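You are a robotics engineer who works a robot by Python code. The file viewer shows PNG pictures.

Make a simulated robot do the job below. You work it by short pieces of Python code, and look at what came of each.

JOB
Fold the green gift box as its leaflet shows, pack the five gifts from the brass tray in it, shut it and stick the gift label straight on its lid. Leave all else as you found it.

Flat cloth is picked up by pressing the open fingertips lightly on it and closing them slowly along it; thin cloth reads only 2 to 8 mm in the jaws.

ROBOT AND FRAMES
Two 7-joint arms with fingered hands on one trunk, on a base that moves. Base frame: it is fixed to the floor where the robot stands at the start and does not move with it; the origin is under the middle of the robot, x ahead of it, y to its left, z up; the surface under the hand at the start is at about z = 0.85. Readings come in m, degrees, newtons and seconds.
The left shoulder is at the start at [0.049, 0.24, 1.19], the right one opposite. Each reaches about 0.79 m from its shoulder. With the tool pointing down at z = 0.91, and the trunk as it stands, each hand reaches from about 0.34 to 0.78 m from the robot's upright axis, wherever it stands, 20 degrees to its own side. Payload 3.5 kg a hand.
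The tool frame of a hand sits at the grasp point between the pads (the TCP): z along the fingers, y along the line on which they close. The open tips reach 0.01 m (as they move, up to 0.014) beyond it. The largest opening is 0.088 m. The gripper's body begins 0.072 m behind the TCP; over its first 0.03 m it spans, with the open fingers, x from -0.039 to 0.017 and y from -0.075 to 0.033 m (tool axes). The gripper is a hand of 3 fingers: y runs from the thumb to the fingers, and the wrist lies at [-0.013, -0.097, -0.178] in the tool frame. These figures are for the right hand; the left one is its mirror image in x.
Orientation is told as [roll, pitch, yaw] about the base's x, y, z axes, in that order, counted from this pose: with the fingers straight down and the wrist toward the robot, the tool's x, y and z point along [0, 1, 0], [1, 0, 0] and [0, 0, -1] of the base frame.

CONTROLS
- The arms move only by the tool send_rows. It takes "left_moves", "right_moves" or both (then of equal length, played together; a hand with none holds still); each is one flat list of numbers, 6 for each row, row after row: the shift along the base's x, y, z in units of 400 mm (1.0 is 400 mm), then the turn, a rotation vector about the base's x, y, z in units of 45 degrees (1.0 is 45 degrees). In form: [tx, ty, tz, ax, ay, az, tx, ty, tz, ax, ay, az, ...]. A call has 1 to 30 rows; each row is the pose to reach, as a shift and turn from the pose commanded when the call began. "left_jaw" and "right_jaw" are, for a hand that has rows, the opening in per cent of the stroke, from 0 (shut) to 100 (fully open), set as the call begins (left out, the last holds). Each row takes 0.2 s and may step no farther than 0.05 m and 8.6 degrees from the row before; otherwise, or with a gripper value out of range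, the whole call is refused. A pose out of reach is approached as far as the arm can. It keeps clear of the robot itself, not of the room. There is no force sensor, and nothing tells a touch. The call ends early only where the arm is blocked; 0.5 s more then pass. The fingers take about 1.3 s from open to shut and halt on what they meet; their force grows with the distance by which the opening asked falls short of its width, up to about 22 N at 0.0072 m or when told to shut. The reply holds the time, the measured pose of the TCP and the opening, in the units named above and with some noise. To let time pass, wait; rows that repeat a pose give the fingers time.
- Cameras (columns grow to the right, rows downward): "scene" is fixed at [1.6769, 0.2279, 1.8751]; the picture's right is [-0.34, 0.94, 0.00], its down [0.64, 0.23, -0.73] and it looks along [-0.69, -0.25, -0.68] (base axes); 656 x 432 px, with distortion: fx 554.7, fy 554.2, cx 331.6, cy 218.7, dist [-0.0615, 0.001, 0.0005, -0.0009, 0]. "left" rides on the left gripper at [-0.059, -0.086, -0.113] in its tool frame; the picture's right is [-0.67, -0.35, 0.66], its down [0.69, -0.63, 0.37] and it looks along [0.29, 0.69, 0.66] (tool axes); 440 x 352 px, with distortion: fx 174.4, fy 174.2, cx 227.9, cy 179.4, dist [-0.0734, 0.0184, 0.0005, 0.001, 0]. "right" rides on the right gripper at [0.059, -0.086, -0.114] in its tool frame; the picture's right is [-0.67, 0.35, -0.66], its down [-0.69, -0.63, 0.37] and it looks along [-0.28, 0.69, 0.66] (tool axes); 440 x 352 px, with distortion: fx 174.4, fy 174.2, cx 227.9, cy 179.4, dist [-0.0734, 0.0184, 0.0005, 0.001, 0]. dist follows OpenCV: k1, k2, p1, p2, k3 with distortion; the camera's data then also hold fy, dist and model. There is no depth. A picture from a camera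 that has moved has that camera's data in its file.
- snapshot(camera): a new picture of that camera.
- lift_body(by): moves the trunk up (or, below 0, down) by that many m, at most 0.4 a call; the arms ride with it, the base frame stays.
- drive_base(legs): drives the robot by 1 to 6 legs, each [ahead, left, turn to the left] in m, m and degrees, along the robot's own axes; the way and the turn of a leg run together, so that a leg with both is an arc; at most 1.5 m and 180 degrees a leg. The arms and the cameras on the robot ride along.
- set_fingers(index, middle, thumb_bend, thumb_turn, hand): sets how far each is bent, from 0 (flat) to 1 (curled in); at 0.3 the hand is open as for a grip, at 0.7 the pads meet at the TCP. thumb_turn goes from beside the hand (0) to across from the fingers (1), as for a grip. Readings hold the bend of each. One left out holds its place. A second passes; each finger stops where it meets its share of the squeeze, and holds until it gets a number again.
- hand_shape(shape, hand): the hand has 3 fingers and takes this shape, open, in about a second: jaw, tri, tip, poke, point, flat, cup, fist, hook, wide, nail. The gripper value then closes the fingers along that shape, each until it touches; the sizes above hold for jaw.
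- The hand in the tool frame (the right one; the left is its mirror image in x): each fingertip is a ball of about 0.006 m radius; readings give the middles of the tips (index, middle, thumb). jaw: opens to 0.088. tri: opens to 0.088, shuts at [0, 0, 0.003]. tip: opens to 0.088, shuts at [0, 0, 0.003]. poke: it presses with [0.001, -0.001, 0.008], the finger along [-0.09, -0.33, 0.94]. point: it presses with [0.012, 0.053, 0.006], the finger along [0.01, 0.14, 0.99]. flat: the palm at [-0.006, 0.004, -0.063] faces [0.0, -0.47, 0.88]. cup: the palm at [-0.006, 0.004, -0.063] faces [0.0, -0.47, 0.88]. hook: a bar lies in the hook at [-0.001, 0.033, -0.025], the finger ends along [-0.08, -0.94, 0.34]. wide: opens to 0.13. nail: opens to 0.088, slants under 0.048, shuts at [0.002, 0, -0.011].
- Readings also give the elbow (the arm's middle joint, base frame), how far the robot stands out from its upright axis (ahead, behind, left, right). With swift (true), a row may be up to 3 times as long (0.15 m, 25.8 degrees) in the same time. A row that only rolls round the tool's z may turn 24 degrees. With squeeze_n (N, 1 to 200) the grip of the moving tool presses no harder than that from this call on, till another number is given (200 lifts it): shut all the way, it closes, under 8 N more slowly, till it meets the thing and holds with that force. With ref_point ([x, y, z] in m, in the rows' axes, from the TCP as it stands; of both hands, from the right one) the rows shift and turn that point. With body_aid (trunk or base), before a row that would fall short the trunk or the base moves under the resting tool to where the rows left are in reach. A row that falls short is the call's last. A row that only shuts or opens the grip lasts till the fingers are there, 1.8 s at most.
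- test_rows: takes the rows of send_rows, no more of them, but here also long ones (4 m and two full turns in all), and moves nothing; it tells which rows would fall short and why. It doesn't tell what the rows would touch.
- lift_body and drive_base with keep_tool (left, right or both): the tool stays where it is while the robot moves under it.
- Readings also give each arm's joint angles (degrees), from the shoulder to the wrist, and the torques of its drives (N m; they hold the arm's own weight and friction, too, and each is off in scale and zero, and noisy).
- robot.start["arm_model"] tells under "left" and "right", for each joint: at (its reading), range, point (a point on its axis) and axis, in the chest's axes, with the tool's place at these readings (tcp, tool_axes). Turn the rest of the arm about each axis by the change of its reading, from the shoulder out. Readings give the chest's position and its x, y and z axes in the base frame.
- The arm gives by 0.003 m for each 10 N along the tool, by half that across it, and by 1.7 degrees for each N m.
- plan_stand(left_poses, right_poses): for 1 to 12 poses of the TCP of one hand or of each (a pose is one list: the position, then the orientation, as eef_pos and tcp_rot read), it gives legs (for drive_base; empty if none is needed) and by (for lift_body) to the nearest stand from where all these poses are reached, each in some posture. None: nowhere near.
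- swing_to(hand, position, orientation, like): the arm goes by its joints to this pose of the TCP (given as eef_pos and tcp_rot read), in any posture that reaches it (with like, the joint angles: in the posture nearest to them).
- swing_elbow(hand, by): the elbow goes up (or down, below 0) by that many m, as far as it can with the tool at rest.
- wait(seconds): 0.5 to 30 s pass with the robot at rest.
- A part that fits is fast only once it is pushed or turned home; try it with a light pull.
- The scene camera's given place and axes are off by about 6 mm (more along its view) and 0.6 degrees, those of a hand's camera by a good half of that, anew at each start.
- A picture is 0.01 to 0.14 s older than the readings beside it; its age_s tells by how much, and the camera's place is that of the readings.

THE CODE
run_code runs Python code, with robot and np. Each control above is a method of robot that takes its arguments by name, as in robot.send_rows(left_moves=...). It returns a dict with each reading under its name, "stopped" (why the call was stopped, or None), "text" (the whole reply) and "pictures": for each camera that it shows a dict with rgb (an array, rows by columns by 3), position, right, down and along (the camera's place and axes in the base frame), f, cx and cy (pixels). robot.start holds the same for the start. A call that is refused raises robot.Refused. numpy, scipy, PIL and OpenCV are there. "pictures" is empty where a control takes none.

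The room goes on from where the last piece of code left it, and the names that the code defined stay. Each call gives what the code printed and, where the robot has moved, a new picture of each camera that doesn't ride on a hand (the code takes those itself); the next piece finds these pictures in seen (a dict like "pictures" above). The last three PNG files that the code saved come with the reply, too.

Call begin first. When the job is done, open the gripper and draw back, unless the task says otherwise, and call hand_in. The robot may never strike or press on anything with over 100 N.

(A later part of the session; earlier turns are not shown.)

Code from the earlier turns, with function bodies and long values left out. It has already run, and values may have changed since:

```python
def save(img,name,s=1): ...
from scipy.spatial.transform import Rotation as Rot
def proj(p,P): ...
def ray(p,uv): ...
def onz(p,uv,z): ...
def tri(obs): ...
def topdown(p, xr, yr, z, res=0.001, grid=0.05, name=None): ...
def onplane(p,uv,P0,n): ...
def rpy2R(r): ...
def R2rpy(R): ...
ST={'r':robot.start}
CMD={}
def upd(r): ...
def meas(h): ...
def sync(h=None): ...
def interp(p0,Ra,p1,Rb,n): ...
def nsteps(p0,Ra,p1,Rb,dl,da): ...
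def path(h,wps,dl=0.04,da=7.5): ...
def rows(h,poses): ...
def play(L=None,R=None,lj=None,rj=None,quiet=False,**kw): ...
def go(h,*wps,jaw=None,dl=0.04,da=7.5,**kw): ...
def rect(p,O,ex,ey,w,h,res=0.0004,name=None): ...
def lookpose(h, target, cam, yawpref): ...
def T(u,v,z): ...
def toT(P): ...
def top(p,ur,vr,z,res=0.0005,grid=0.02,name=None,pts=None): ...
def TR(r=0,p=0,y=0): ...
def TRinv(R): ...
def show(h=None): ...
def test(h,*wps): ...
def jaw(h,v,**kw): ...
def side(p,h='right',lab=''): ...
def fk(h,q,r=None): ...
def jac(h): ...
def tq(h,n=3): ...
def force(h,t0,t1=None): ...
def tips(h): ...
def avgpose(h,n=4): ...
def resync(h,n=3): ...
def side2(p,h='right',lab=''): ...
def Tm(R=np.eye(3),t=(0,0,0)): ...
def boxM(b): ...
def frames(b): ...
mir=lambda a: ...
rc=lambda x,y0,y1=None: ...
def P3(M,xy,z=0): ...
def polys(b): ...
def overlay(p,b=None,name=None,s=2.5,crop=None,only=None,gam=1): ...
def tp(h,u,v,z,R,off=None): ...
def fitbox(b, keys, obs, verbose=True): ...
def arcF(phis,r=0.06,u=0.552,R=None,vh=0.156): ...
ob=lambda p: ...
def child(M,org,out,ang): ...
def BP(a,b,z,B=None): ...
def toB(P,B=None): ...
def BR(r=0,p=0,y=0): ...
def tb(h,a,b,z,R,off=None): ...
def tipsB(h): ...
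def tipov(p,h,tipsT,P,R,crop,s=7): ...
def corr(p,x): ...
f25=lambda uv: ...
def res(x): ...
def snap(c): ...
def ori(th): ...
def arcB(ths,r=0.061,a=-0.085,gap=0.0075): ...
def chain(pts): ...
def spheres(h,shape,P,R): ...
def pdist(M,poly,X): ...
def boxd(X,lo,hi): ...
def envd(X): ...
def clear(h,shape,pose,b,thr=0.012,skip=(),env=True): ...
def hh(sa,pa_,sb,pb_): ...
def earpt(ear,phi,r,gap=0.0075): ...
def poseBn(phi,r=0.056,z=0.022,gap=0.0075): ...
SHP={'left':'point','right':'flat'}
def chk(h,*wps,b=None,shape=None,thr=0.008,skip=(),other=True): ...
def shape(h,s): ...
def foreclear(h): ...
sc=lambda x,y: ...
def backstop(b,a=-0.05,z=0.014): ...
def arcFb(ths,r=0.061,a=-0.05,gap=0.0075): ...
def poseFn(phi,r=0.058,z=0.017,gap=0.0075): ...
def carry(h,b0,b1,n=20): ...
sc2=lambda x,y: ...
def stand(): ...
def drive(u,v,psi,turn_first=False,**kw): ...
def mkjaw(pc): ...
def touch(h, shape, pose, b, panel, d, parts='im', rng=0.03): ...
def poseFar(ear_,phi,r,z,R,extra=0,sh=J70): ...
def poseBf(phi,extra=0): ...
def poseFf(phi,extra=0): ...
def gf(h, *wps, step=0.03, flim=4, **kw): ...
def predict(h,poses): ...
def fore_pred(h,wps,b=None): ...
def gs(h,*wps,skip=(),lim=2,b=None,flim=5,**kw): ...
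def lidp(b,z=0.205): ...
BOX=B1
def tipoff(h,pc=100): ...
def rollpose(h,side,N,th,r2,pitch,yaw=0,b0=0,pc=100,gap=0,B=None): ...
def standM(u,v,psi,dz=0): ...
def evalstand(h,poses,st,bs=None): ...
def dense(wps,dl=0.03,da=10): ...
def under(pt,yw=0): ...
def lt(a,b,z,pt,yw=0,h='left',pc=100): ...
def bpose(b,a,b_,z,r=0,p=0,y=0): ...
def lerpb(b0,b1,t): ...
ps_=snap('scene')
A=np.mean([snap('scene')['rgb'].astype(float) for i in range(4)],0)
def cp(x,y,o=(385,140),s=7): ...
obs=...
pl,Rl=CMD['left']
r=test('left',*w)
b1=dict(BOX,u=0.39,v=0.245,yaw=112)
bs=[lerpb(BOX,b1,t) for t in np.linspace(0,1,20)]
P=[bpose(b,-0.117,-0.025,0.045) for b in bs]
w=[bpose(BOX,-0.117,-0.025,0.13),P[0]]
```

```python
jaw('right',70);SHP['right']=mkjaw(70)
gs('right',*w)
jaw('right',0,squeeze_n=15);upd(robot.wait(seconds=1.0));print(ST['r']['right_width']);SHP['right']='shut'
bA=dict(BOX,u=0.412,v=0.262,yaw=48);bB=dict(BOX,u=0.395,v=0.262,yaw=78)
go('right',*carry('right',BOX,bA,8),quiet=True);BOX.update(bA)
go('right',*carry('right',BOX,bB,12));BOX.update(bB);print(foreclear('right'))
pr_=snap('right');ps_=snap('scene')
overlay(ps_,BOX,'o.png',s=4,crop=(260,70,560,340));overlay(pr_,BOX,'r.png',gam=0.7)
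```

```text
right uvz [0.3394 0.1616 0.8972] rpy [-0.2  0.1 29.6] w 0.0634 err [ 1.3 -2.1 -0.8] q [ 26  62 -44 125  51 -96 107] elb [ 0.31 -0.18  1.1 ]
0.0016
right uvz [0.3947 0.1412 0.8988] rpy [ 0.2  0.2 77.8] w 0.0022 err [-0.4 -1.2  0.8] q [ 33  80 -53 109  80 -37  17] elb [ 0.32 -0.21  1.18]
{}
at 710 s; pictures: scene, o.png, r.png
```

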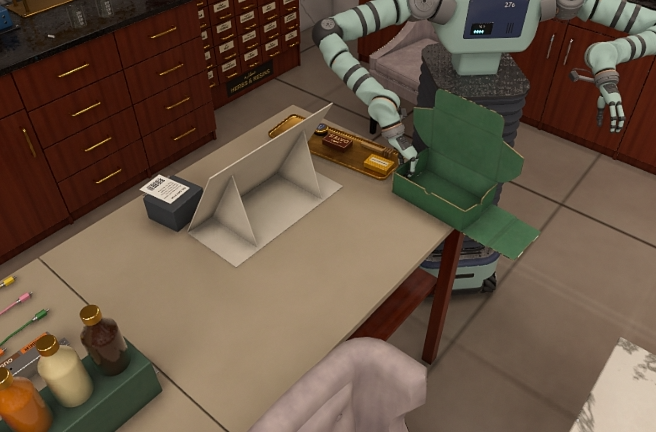

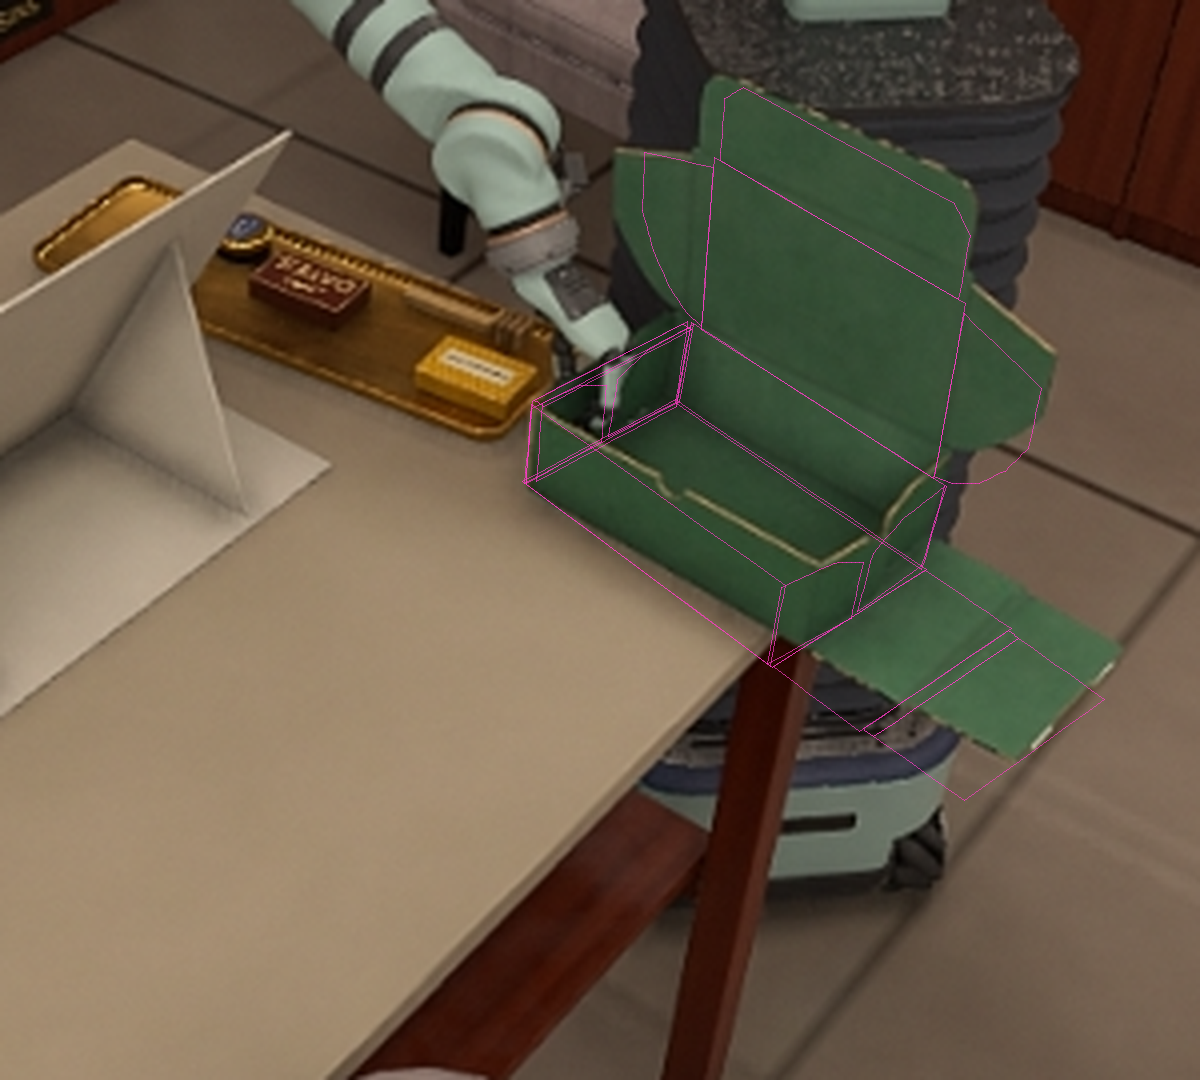

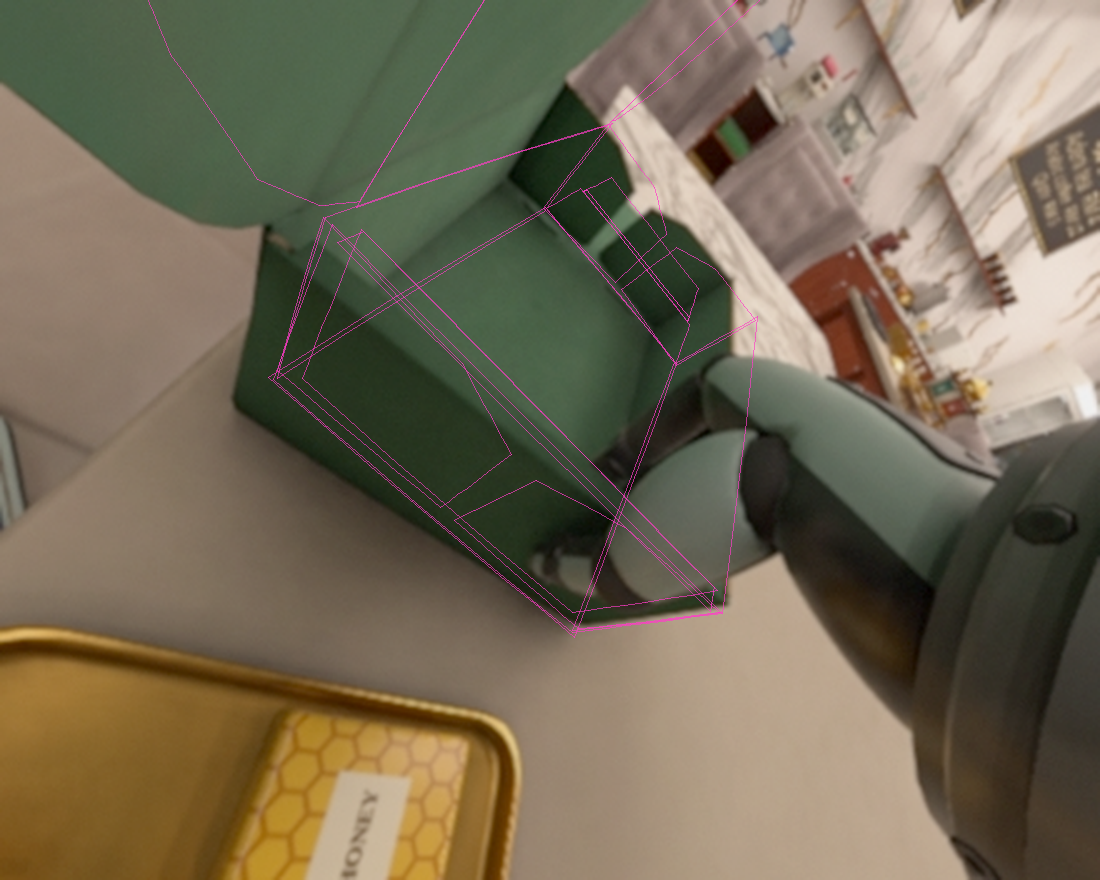

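```python
def s4(x,y): return (260+x/4,70+y/4)
obs=[(ps_,'X2',(0.072,-0.0715),s4(1018,757),1),(ps_,'X2',(0.072,0.0715),s4(1122,648),1),(ps_,'F',(0.074,-0.119),s4(536,405),1),(ps_,'F',(0.074,0.119),s4(820,562),1),
     (pr_,'base',(-0.1215,0.0785),(236,400),2.5),(pr_,'base',(-0.1215,-0.0785),(573,626),2.5),(pr_,'B',(0.074,0.119),(267,228),2.5)]
bb=fitbox(BOX,['u','v','yaw'],obs);BOX.update(bb)
print(ST['r']['right_fingertips'],ST['r']['right_bend'],tipsB('right'))
overlay(ps_,BOX,'o.png',s=4,crop=(260,70,560,340));overlay(pr_,BOX,'r.png',gam=0.7);save(pr_['rgb'][140:280,150:330],'r2.png',6)
```

```text
{'u': np.float64(0.3777), 'v': np.float64(0.2596), 'yaw': np.float64(84.9493)} res [-0.4  1.9  1.7  1.3  0.6  0.3  0.4  1.3 -2.6 -0.6  0.7 -0.3  0.6  1.2]
[[0.0009, 0.0054, 0.0035], [-0.0092, 0.0069, 0.0026], [-0.0022, -0.0106, 0.0023]] [0.7, 0.69, 0.66, 1.0] [[-0.111  -0.0271  0.0423]
 [-0.1108 -0.0373  0.0431]
 [-0.1273 -0.0282  0.0435]]
at 710 s; pictures: o.png, r.png, r2.png
```

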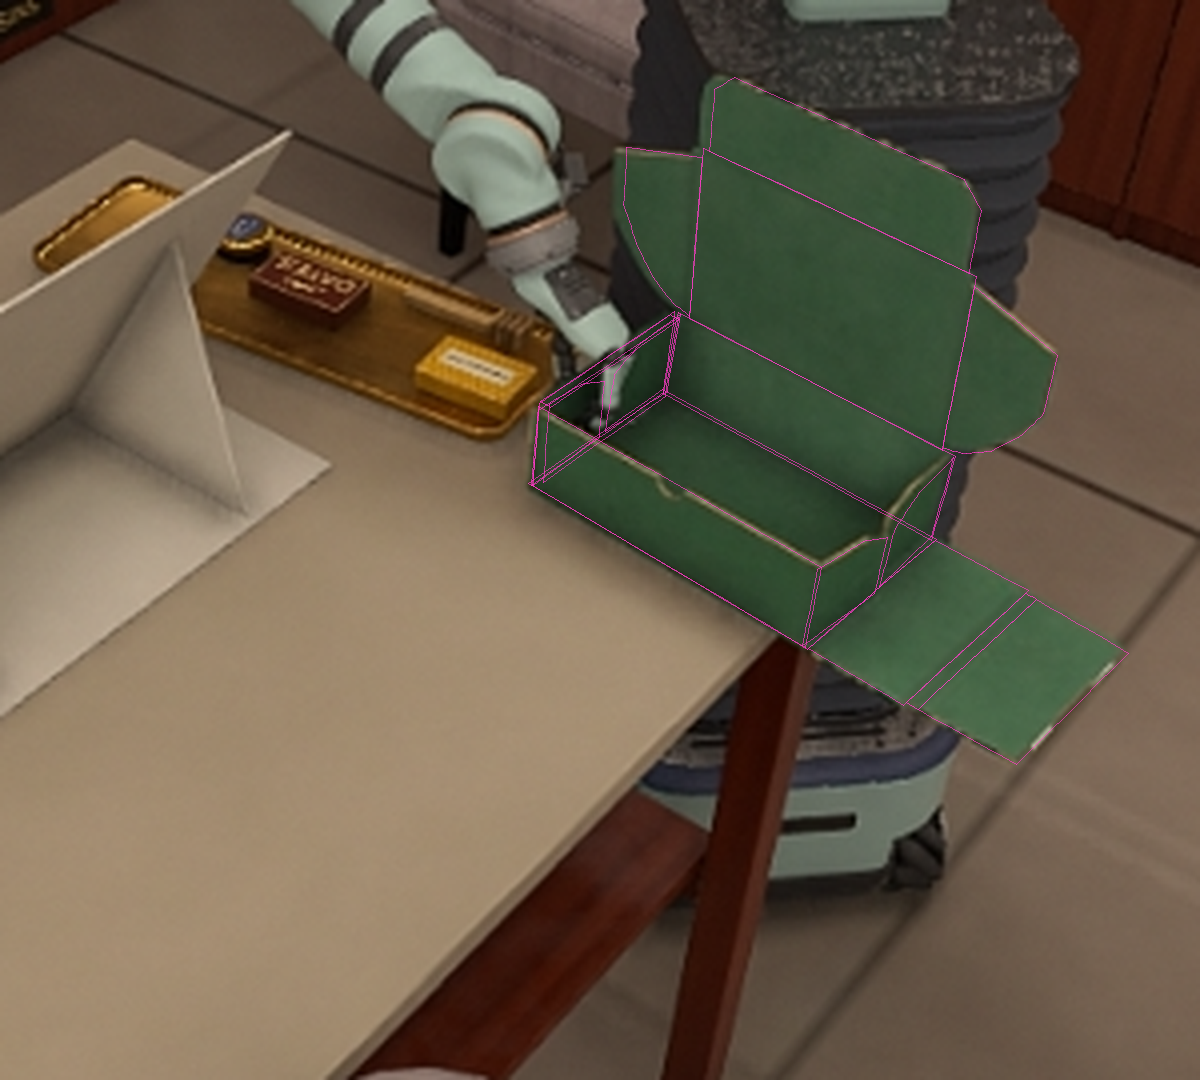

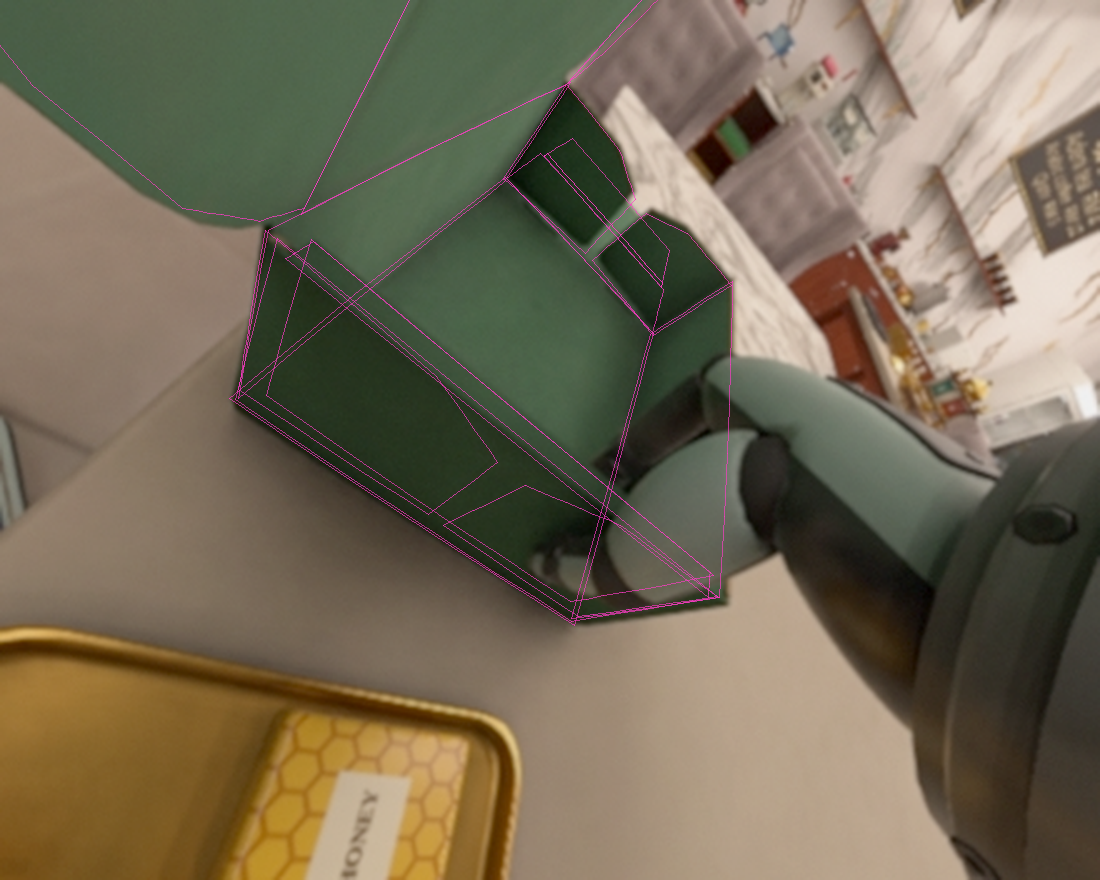

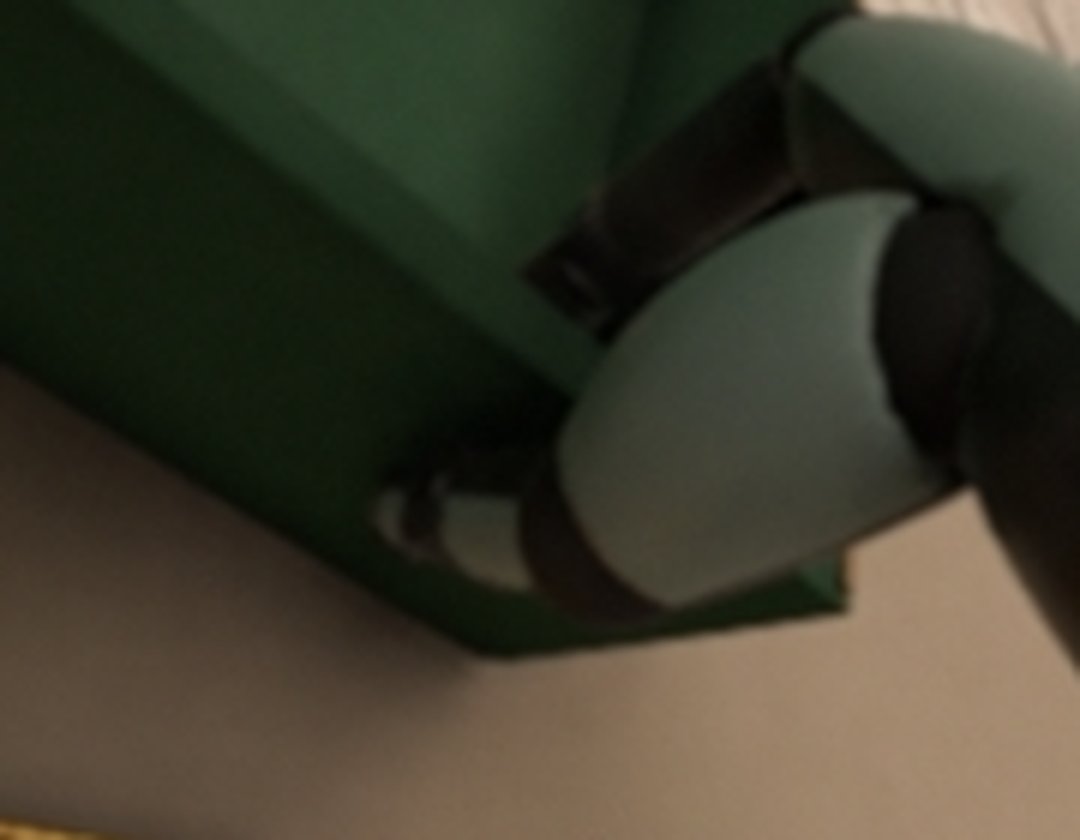

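```python
for tgt in [dict(u=0.39,v=0.25,yaw=120),dict(u=0.39,v=0.25,yaw=135),dict(u=0.39,v=0.25,yaw=145)]:
    b1=dict(BOX,**tgt);P=carry('right',BOX,b1,15);bs=[lerpb(BOX,b1,(i+1)/15) for i in range(15)]
    print(tgt,evalstand('right',P,stand()+(0,),bs),clear('right','shut',P[-1],b1,0.03,skip=('N','N1','N2','Fn','Bn')))
```

```text
{'u': 0.39, 'v': 0.25, 'yaw': 120} (array([100.,  67.,  93.,  38.,  31.,  93., 120.]), {'leaf': 16, 'Dn': 33}, array([ 0.32, -0.21,  1.18]), array([ 0.34, -0.13,  1.14])) [('cam', 'Dn', 16)]
{'u': 0.39, 'v': 0.25, 'yaw': 135} (array([100.,  67.,  92.,  38.,  24.,  73., 107.]), {'leaf': 19, 'Dn': 7, 'L': 44, 'K': 47}, array([ 0.32, -0.21,  1.18]), array([ 0.34, -0.06,  1.14])) [('cam', 'Dn', 16)]
{'u': 0.39, 'v': 0.25, 'yaw': 145} (array([100.,  60.,  93.,   9.,  21.,  57.,  92.]), {'leaf': 20, 'Dn': 0, 'L': 1, 'K': -7}, array([ 0.32, -0.21,  1.18]), array([0.32, 0.04, 1.15])) [('cam', 'Dn', 16)]
at 710 s; pictures: none, as the robot has not moved
```

```python
b0_=dict(BOX);b1=dict(BOX,u=0.388,v=0.253,yaw=125)
for t in (0.4,0.7,1.0):
    bt=lerpb(b0_,b1,t);go('right',*carry('right',BOX,bt,6),quiet=True);BOX.update(bt);fc=foreclear('right');print(t,fc)
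    if fc and min(fc.values())<10:break
show('right')
pr_=snap('right');ps_=snap('scene')
overlay(ps_,BOX,'o.png',s=4,crop=(260,70,560,340));overlay(pr_,BOX,'r.png',gam=0.7)
```

```text
0.4 {'leaf': 46}
0.7 {'leaf': 25, 'Dn': 48}
1.0 {'leaf': 21, 'Dn': 28}
right uvz [0.4769 0.1724 0.8967] rpy [  0.2  -0.1 118. ] w 0.0021 err [ 0.1 -2.  -1.3] q [ 46  60 -47  62 135 -78 -55] elb [ 0.34 -0.11  1.15]
at 715 s; pictures: scene, o.png, r.png
```

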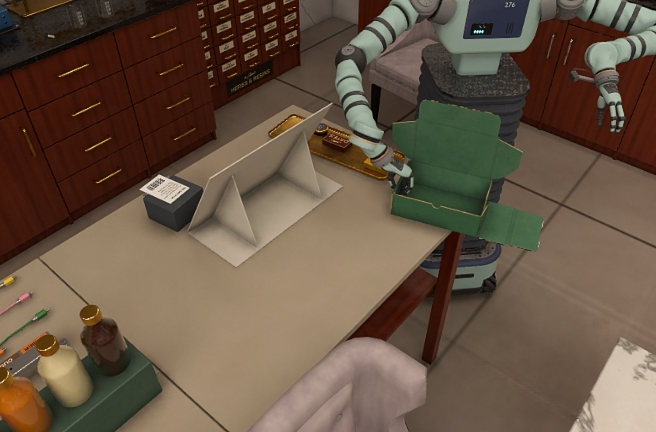

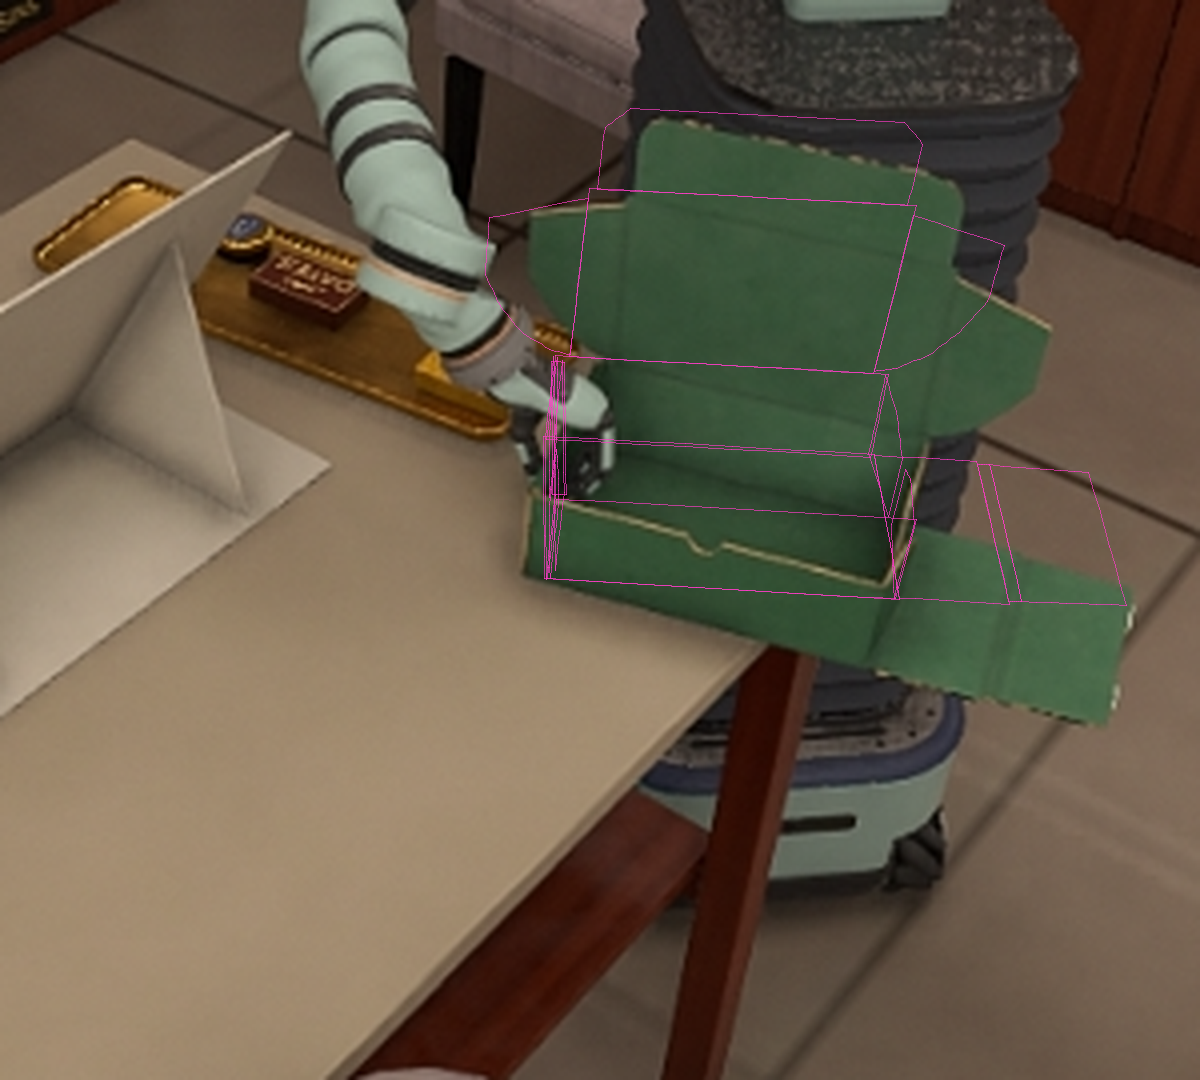

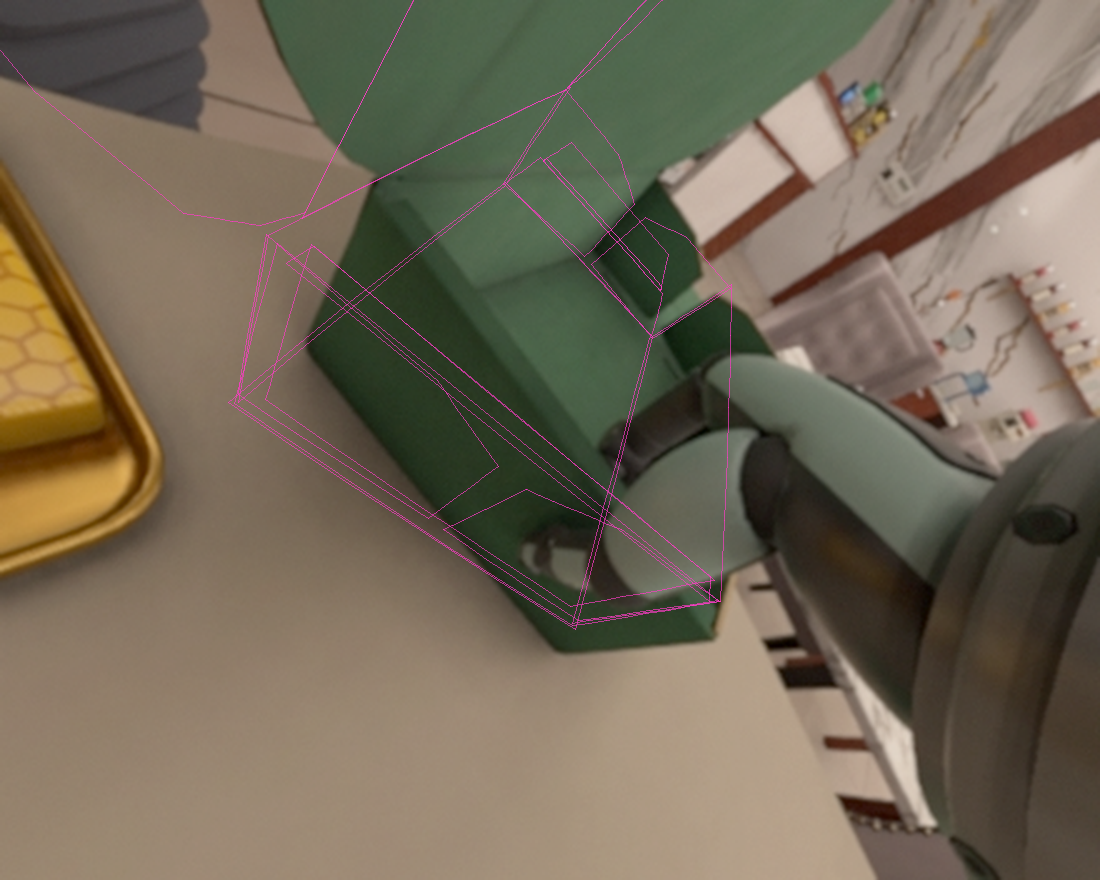

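```python
jaw('right',65,squeeze_n=200);upd(robot.wait(seconds=0.7));SHP['right']=mkjaw(65)
ps_=snap('scene');pr_=snap('right')
obs=[(ps_,'X2',(0.072,-0.0715),s4(1108,722),1),(ps_,'F',(0.074,-0.119),s4(533,495),1),(ps_,'F',(0.074,0.119),s4(884,583),1),(ps_,'base',(-0.1215,-0.0785),s4(525,575),1),(ps_,'base',(0.1215,-0.0785),s4(870,667),1)]
BOX.update(fitbox(BOX,['u','v','yaw'],obs))
overlay(ps_,BOX,'o.png',s=4,crop=(260,70,560,340));overlay(pr_,BOX,'r.png',gam=0.7)
pr,Rr=CMD['right']
w=[(pr+[0,0,0.055],Rr),(T(0.44,0.10,0.98),TR(0,0,85)),(T(0.40,0.0,1.03),TR(0,0,45))]
for k in (1,2,3):print(chk('right',*w[:k]),fore_pred('right',w[:k]))
```

```text
{'u': np.float64(0.416), 'v': np.float64(0.2744), 'yaw': np.float64(107.7513)} res [ 0.7  0.1 -0.4 -0.2  0.7  0.5 -1.2 -0.5  0.1 -0.3]
{} ({'leaf': 15}, array([ 0.35, -0.12,  1.17]), array([ 50.,  65., -47.,  68., 137., -81., -48.]))
{} ({'leaf': 15}, array([ 0.31, -0.24,  1.25]), array([ 34.,  92., -46., 104., 119., -44., -17.]))
{} ({'leaf': 15}, array([ 0.23, -0.27,  1.39]), array([ 28., 125., -54., 133.,  65., -23.,  65.]))
at 717 s; pictures: scene, o.png, r.png
```

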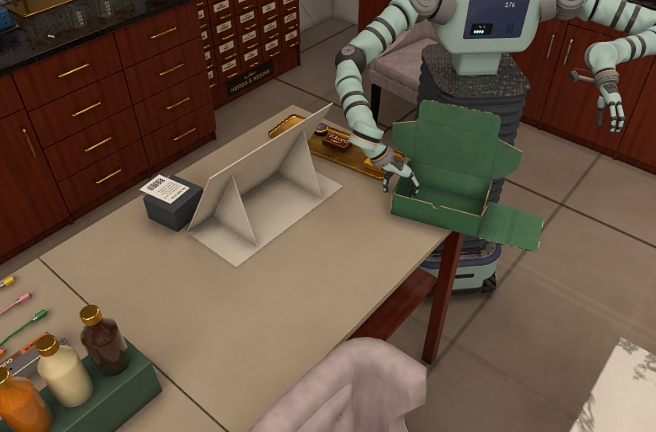

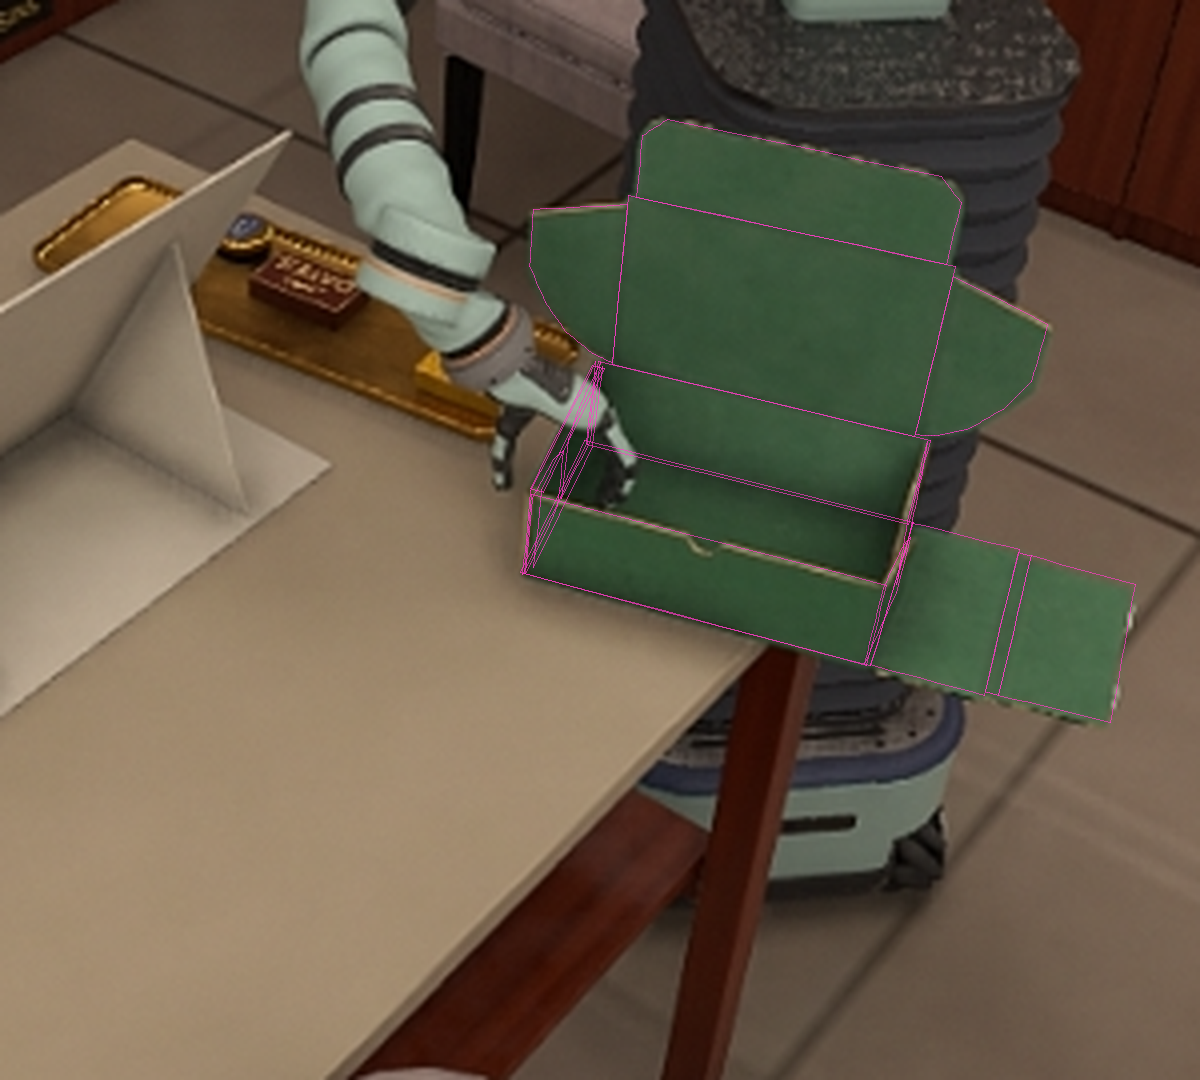

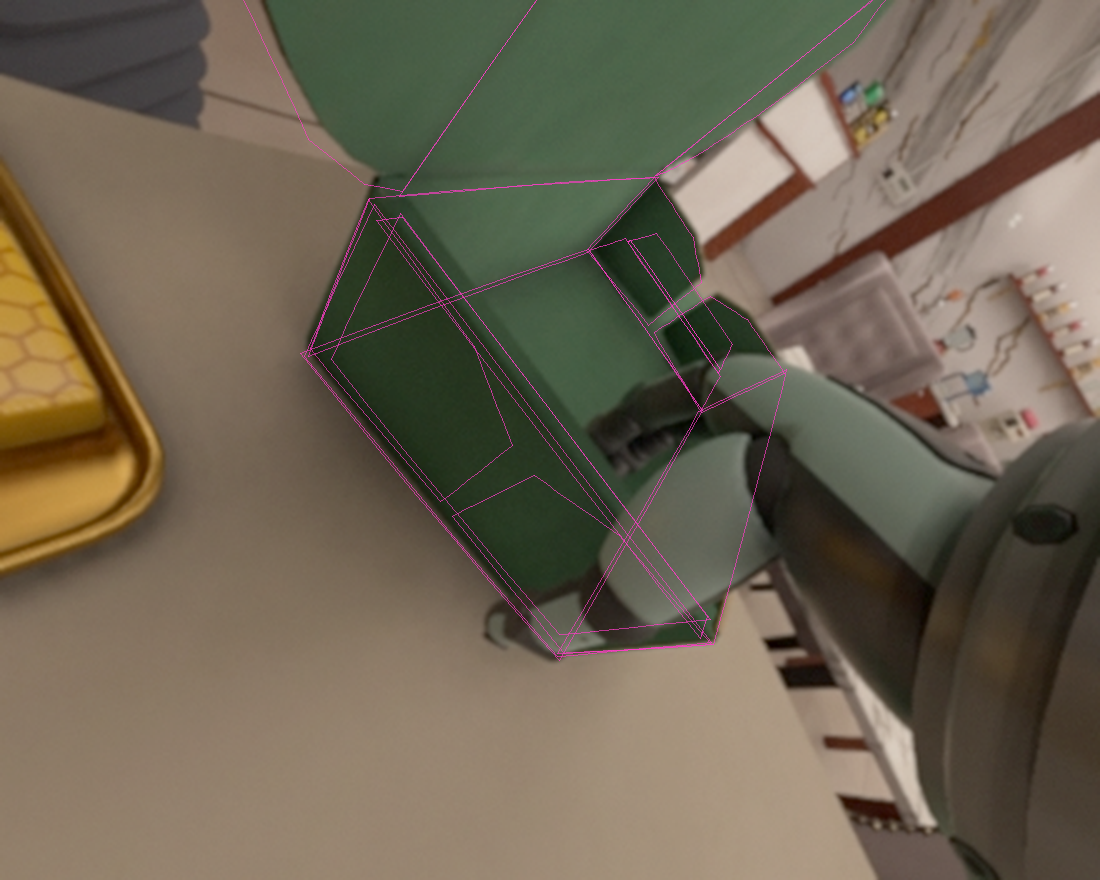

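```python
gs('right',*w)
upd(robot.swing_elbow(hand='right',by=-0.3));sync();show('right')
pl_=snap('left');save(pl_['rgb'],'l.png',2.5)
```

```text
near right {} fore {'leaf': 15} [ 0.23 -0.27  1.39]
right uvz [ 0.4017 -0.0017  1.0289] rpy [ 0.  -0.3 44.9] w 0.0592 err [ 1.7 -1.7 -1.1] q [ 30 125 -57 133  64 -23  66] elb [ 0.23 -0.27  1.39]
right uvz [ 0.4019 -0.0014  1.0291] rpy [ 0.  0. 45.] w 0.0592 err [0. 0. 0.] q [ 134  136 -142  132   81  -60   46] elb [ 0.21 -0.33  1.24]
at 722 s; pictures: scene, l.png
```

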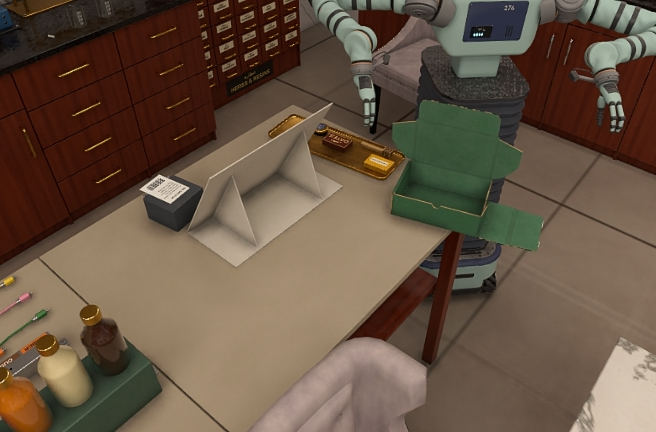

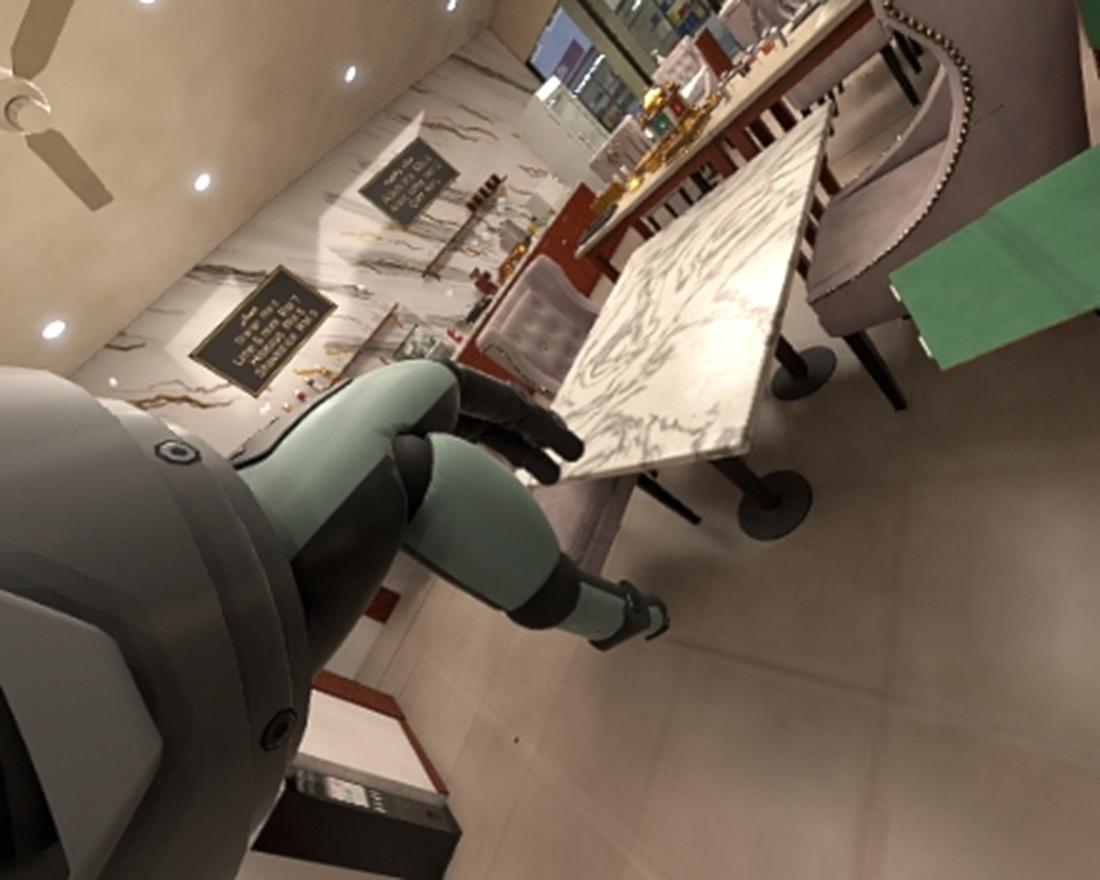

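```python
p=snap('scene')
for px in [(525,120),(615,156),(655,173),(358,60),(373,133)]: print(px,toT(onz(p,px,0.0)).round(2))
print(ST['r']['stands out'])
```

```text
(525, 120) [-1.54 -0.17  0.  ]
(615, 156) [-1.53  0.41  0.  ]
(655, 173) [-1.52  0.64 -0.  ]
(358, 60) [-1.49 -1.46  0.  ]
(373, 133) [-0.8  -0.81  0.  ]
[0.527, 0.252, 0.553, 0.587]
at 722 s; pictures: none, as the robot has not moved
```

```python
drive(-0.45,0.062,45)
drive(-0.45,0.50,-35)
def RP(ahead,left,z,r=0,p=0,y=0):
    u,v,ps=stand();a=np.radians(ps)
    return (T(u+ahead*np.cos(a)-left*np.sin(a),v+ahead*np.sin(a)+left*np.cos(a),z),TR(r,p,y+ps))
def R2rpy(R):
    return Rot.from_matrix(R@rpy2R([0,0,0]).T).as_euler('xyz',degrees=True)
def swing(h,pose,like=None):
    kw={} if like is None else dict(like=[float(x) for x in like])
    r=upd(robot.swing_to(hand=h,position=[float(x) for x in pose[0]],orientation=[float(x) for x in R2rpy(pose[1])],**kw));print(r['stopped']);sync(h);show(h)
print(R2rpy(meas('right')[1]),ST['r']['right_tcp_rot'])
swing('right',RP(0.42,-0.28,1.02,0,-15,0),[60,40,-60,120,50,-90,100])
swing('left',RP(0.45,0.25,1.02,0,0,-15),[35,45,-20,115,65,-100,70])
```

```text
drive None [-0.454  0.063 44.5  ]
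left uvz [-0.2645  0.554   1.0505] rpy [  0.4 -20.3  44.2] w 0.0602 err [0. 0. 0.] q [ 55  73 -56 134  50 -88 107] elb [-0.65  0.56  1.2 ]
right uvz [ 0.0916 -0.0036  1.0275] rpy [ 0.1 -0.1 44.4] w 0.0592 err [0. 0. 0.] q [ 134  136 -142  132   81  -59   46] elb [-0.11 -0.33  1.24]
drive None [ -0.446   0.498 -35.4  ]
left uvz [0.0704 0.3963 1.0504] rpy [  0.5 -20.3 -35.7] w 0.0602 err [0. 0. 0.] q [ 55  73 -56 134  50 -88 107] elb [0.01 0.77 1.2 ]
right uvz [-0.4186 -0.0496  1.0283] rpy [  0.   -0.1 -35.6] w 0.0592 err [0. 0. 0.] q [ 134  136 -142  132   81  -59   46] elb [-0.78  0.09  1.24]
[  0.   -0.1 -55.4] [0.0, -0.1, -55.4]
None
right uvz [-0.2641  0.027   1.0207] rpy [  0.3 -14.9 -35.1] w 0.0593 err [0. 0. 0.] q [ 16  71 -18 140  54 -86  86] elb [-0.66  0.01  1.12]
None
left uvz [0.0652 0.4431 1.0195] rpy [  0.1   0.3 -50.1] w 0.0602 err [0. 0. 0.] q [  29   58  -16  125   82 -100   64] elb [-0.03  0.79  1.09]
at 738 s; pictures: scene
```

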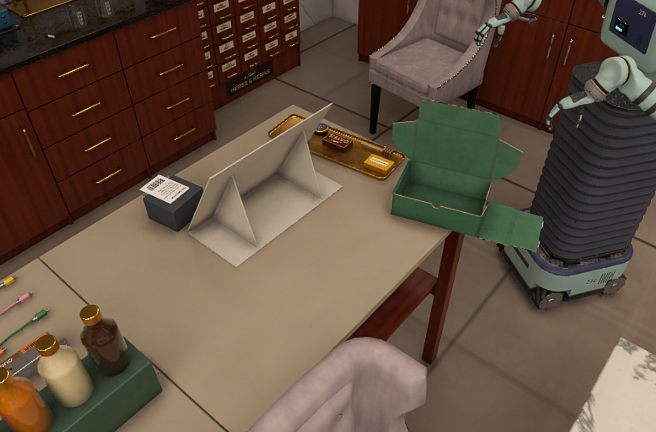

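```python
jaw('left',0);SHP['left']='shut'
go('left',RP(0.47,0.43,0.98,0,10,5))
drive(-0.2,0.50,-35)
def pusher(b,gap=0.0,a=0.245,z=-0.010,yaw=None):
    return (BP(a,-0.0725-0.009-gap,z,b),TR(0,12,np.interp(b['yaw'],[107,180],[-30,-10]) if yaw is None else yaw))
def rotb(b,dpsi,a0=-0.06,b0=0.01):
    c=BP(a0,b0,0,b);n=dict(b,yaw=b['yaw']+dpsi);d=toT(c-BP(a0,b0,0,n));n['u']+=d[0];n['v']+=d[1];return n
bs=[rotb(BOX,d) for d in range(0,75,6)]
P=[pusher(b) for b in bs]
print([(round(b['yaw']),clear('left','shut',p,b,0.02)) for p,b in list(zip(P,bs))[::3]])
print(evalstand('left',P,stand()+(0,),bs),bs[-1]['u'],bs[-1]['v'])
w=[pusher(BOX,0.025,z=0.05),pusher(BOX,0.025)]
print(chk('left',*w),fore_pred('left',w));test('left',*w,*P[::3])
ps_=snap('scene');overlay(ps_,BOX,'o.png',s=4,crop=(300,70,600,340));overlay(snap('left'),BOX,'l.png',gam=0.7)
```

```text
left uvz [0.1861 0.5779 0.9815] rpy [ -0.2   9.5 -30.5] w 0.0001 err [0.1 0.1 1.5] q [ 21  66  -6 101  87 -95  52] elb [-0.05  0.84  1.11]
drive None [ -0.203   0.499 -35.5  ]
left uvz [0.4345 0.5789 0.9809] rpy [ -0.4   9.8 -30.5] w 0.0001 err [0. 0. 0.] q [ 21  66  -6 101  87 -95  52] elb [0.2  0.84 1.11]
right uvz [-0.0182  0.0301  1.0207] rpy [  0.2 -14.9 -35.1] w 0.0593 err [0. 0. 0.] q [ 16  71 -18 140  54 -86  86] elb [-0.41  0.02  1.12]
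[(108, [('i', 'X2', 2), ('m', 'X2', 13), ('t', 'X2', -2)]), (126, [('i', 'X1', 19), ('i', 'X2', 0), ('m', 'X2', 14), ('t', 'X2', -1)]), (144, [('i', 'X1', 18), ('i', 'X2', -1), ('m', 'X2', 14), ('t', 'X2', 0)]), (162, [('i', 'X1', 17), ('i', 'X2', -3), ('m', 'X', 18), ('m', 'X1', 16), ('m', 'X2', 12), ('t', 'X2', 1)]), (180, [('i', 'X1', 18), ('i', 'X2', -5), ('m', 'X', 13), ('m', 'X1', 10), ('m', 'X2', 7), ('t', 'X2', 3)])]
(array([ 77.,  26., 105.,  20.,  98.,  25.,  50.]), {}, array([0.18, 0.79, 1.04]), array([0.05, 0.6 , 0.94])) 0.36477674018222184 0.22447696394965017
{} ({}, array([0.19, 0.78, 1.04]), array([ 23.,  50., -16.,  84.,  67., -81.,  43.]))
every row is in reach
at 746 s; pictures: scene, o.png, l.png
```

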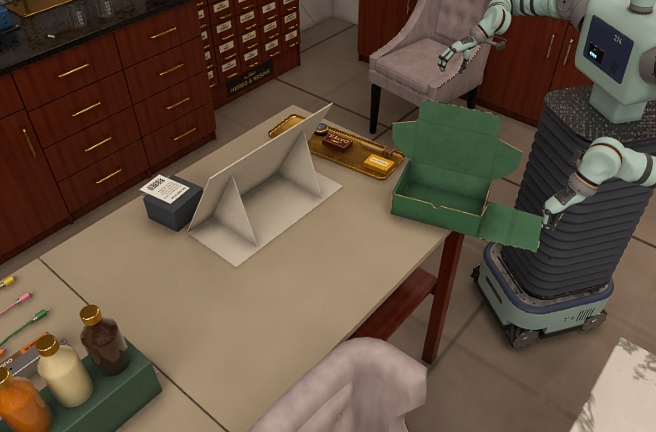

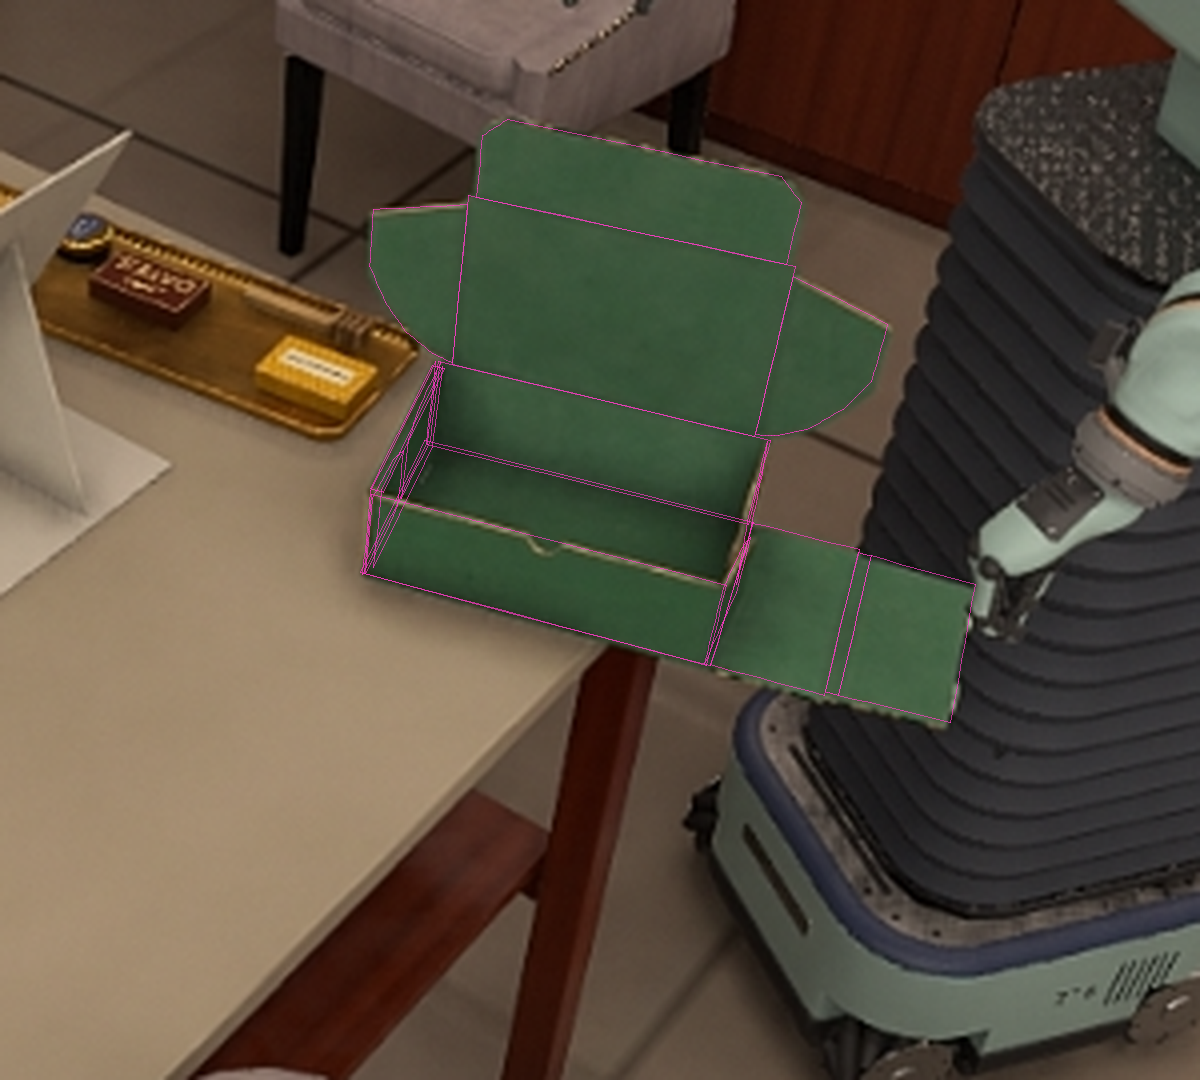

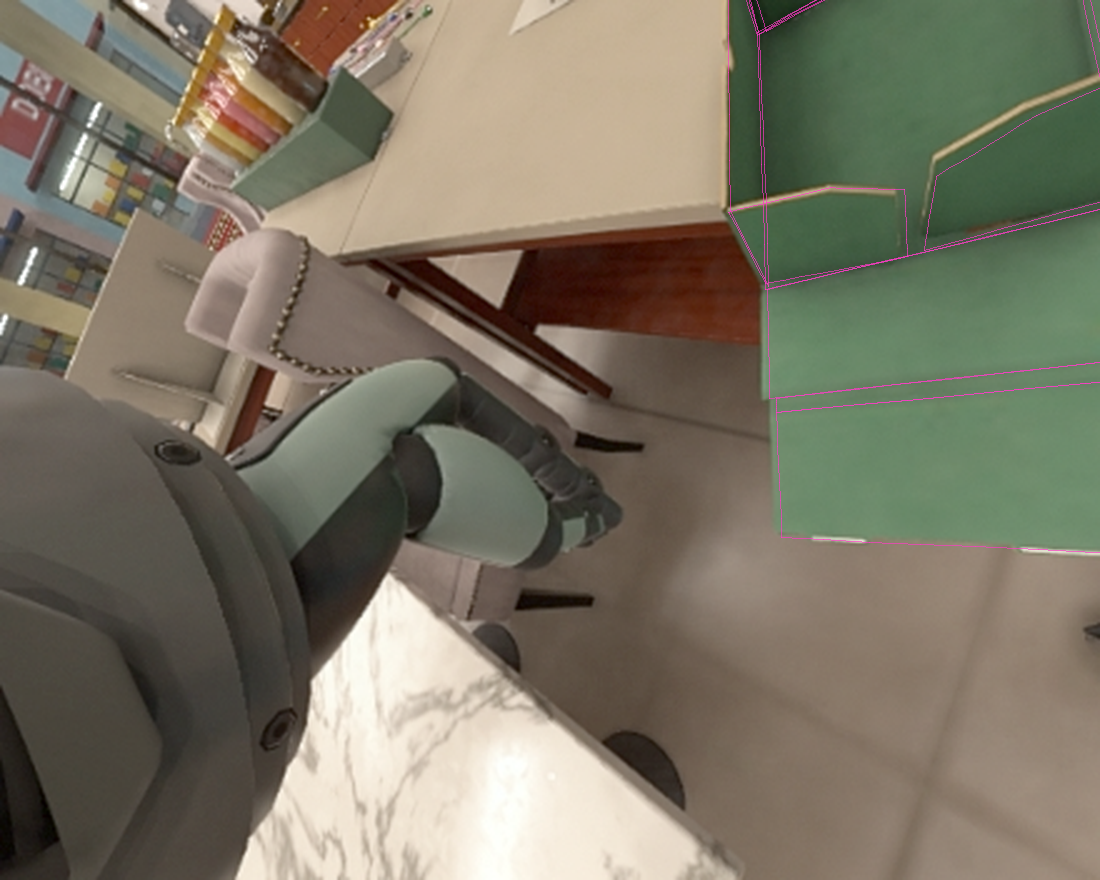

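```python
gs('left',*w)
go('left',*P[:5],dl=0.012)
b=bs[4]
ps_=snap('scene');overlay(ps_,b,'o.png',s=4,crop=(300,70,600,340));overlay(snap('left'),b,'l.png',gam=0.7)
```

```text
left uvz [0.441  0.5431 0.8432] rpy [  0.1  11.9 -30.1] w 0.0001 err [-1.7  2.9  0.2] q [ 24  50 -17  84  68 -80  43] elb [0.19 0.78 1.05]
left uvz [0.2883 0.5048 0.8443] rpy [  0.   12.  -23.5] w 0.0001 err [-1.6  2.1  1.3] q [  11   46  -22  117   58 -101   80] elb [0.13 0.81 1.01]
at 752 s; pictures: scene, o.png, l.png
```

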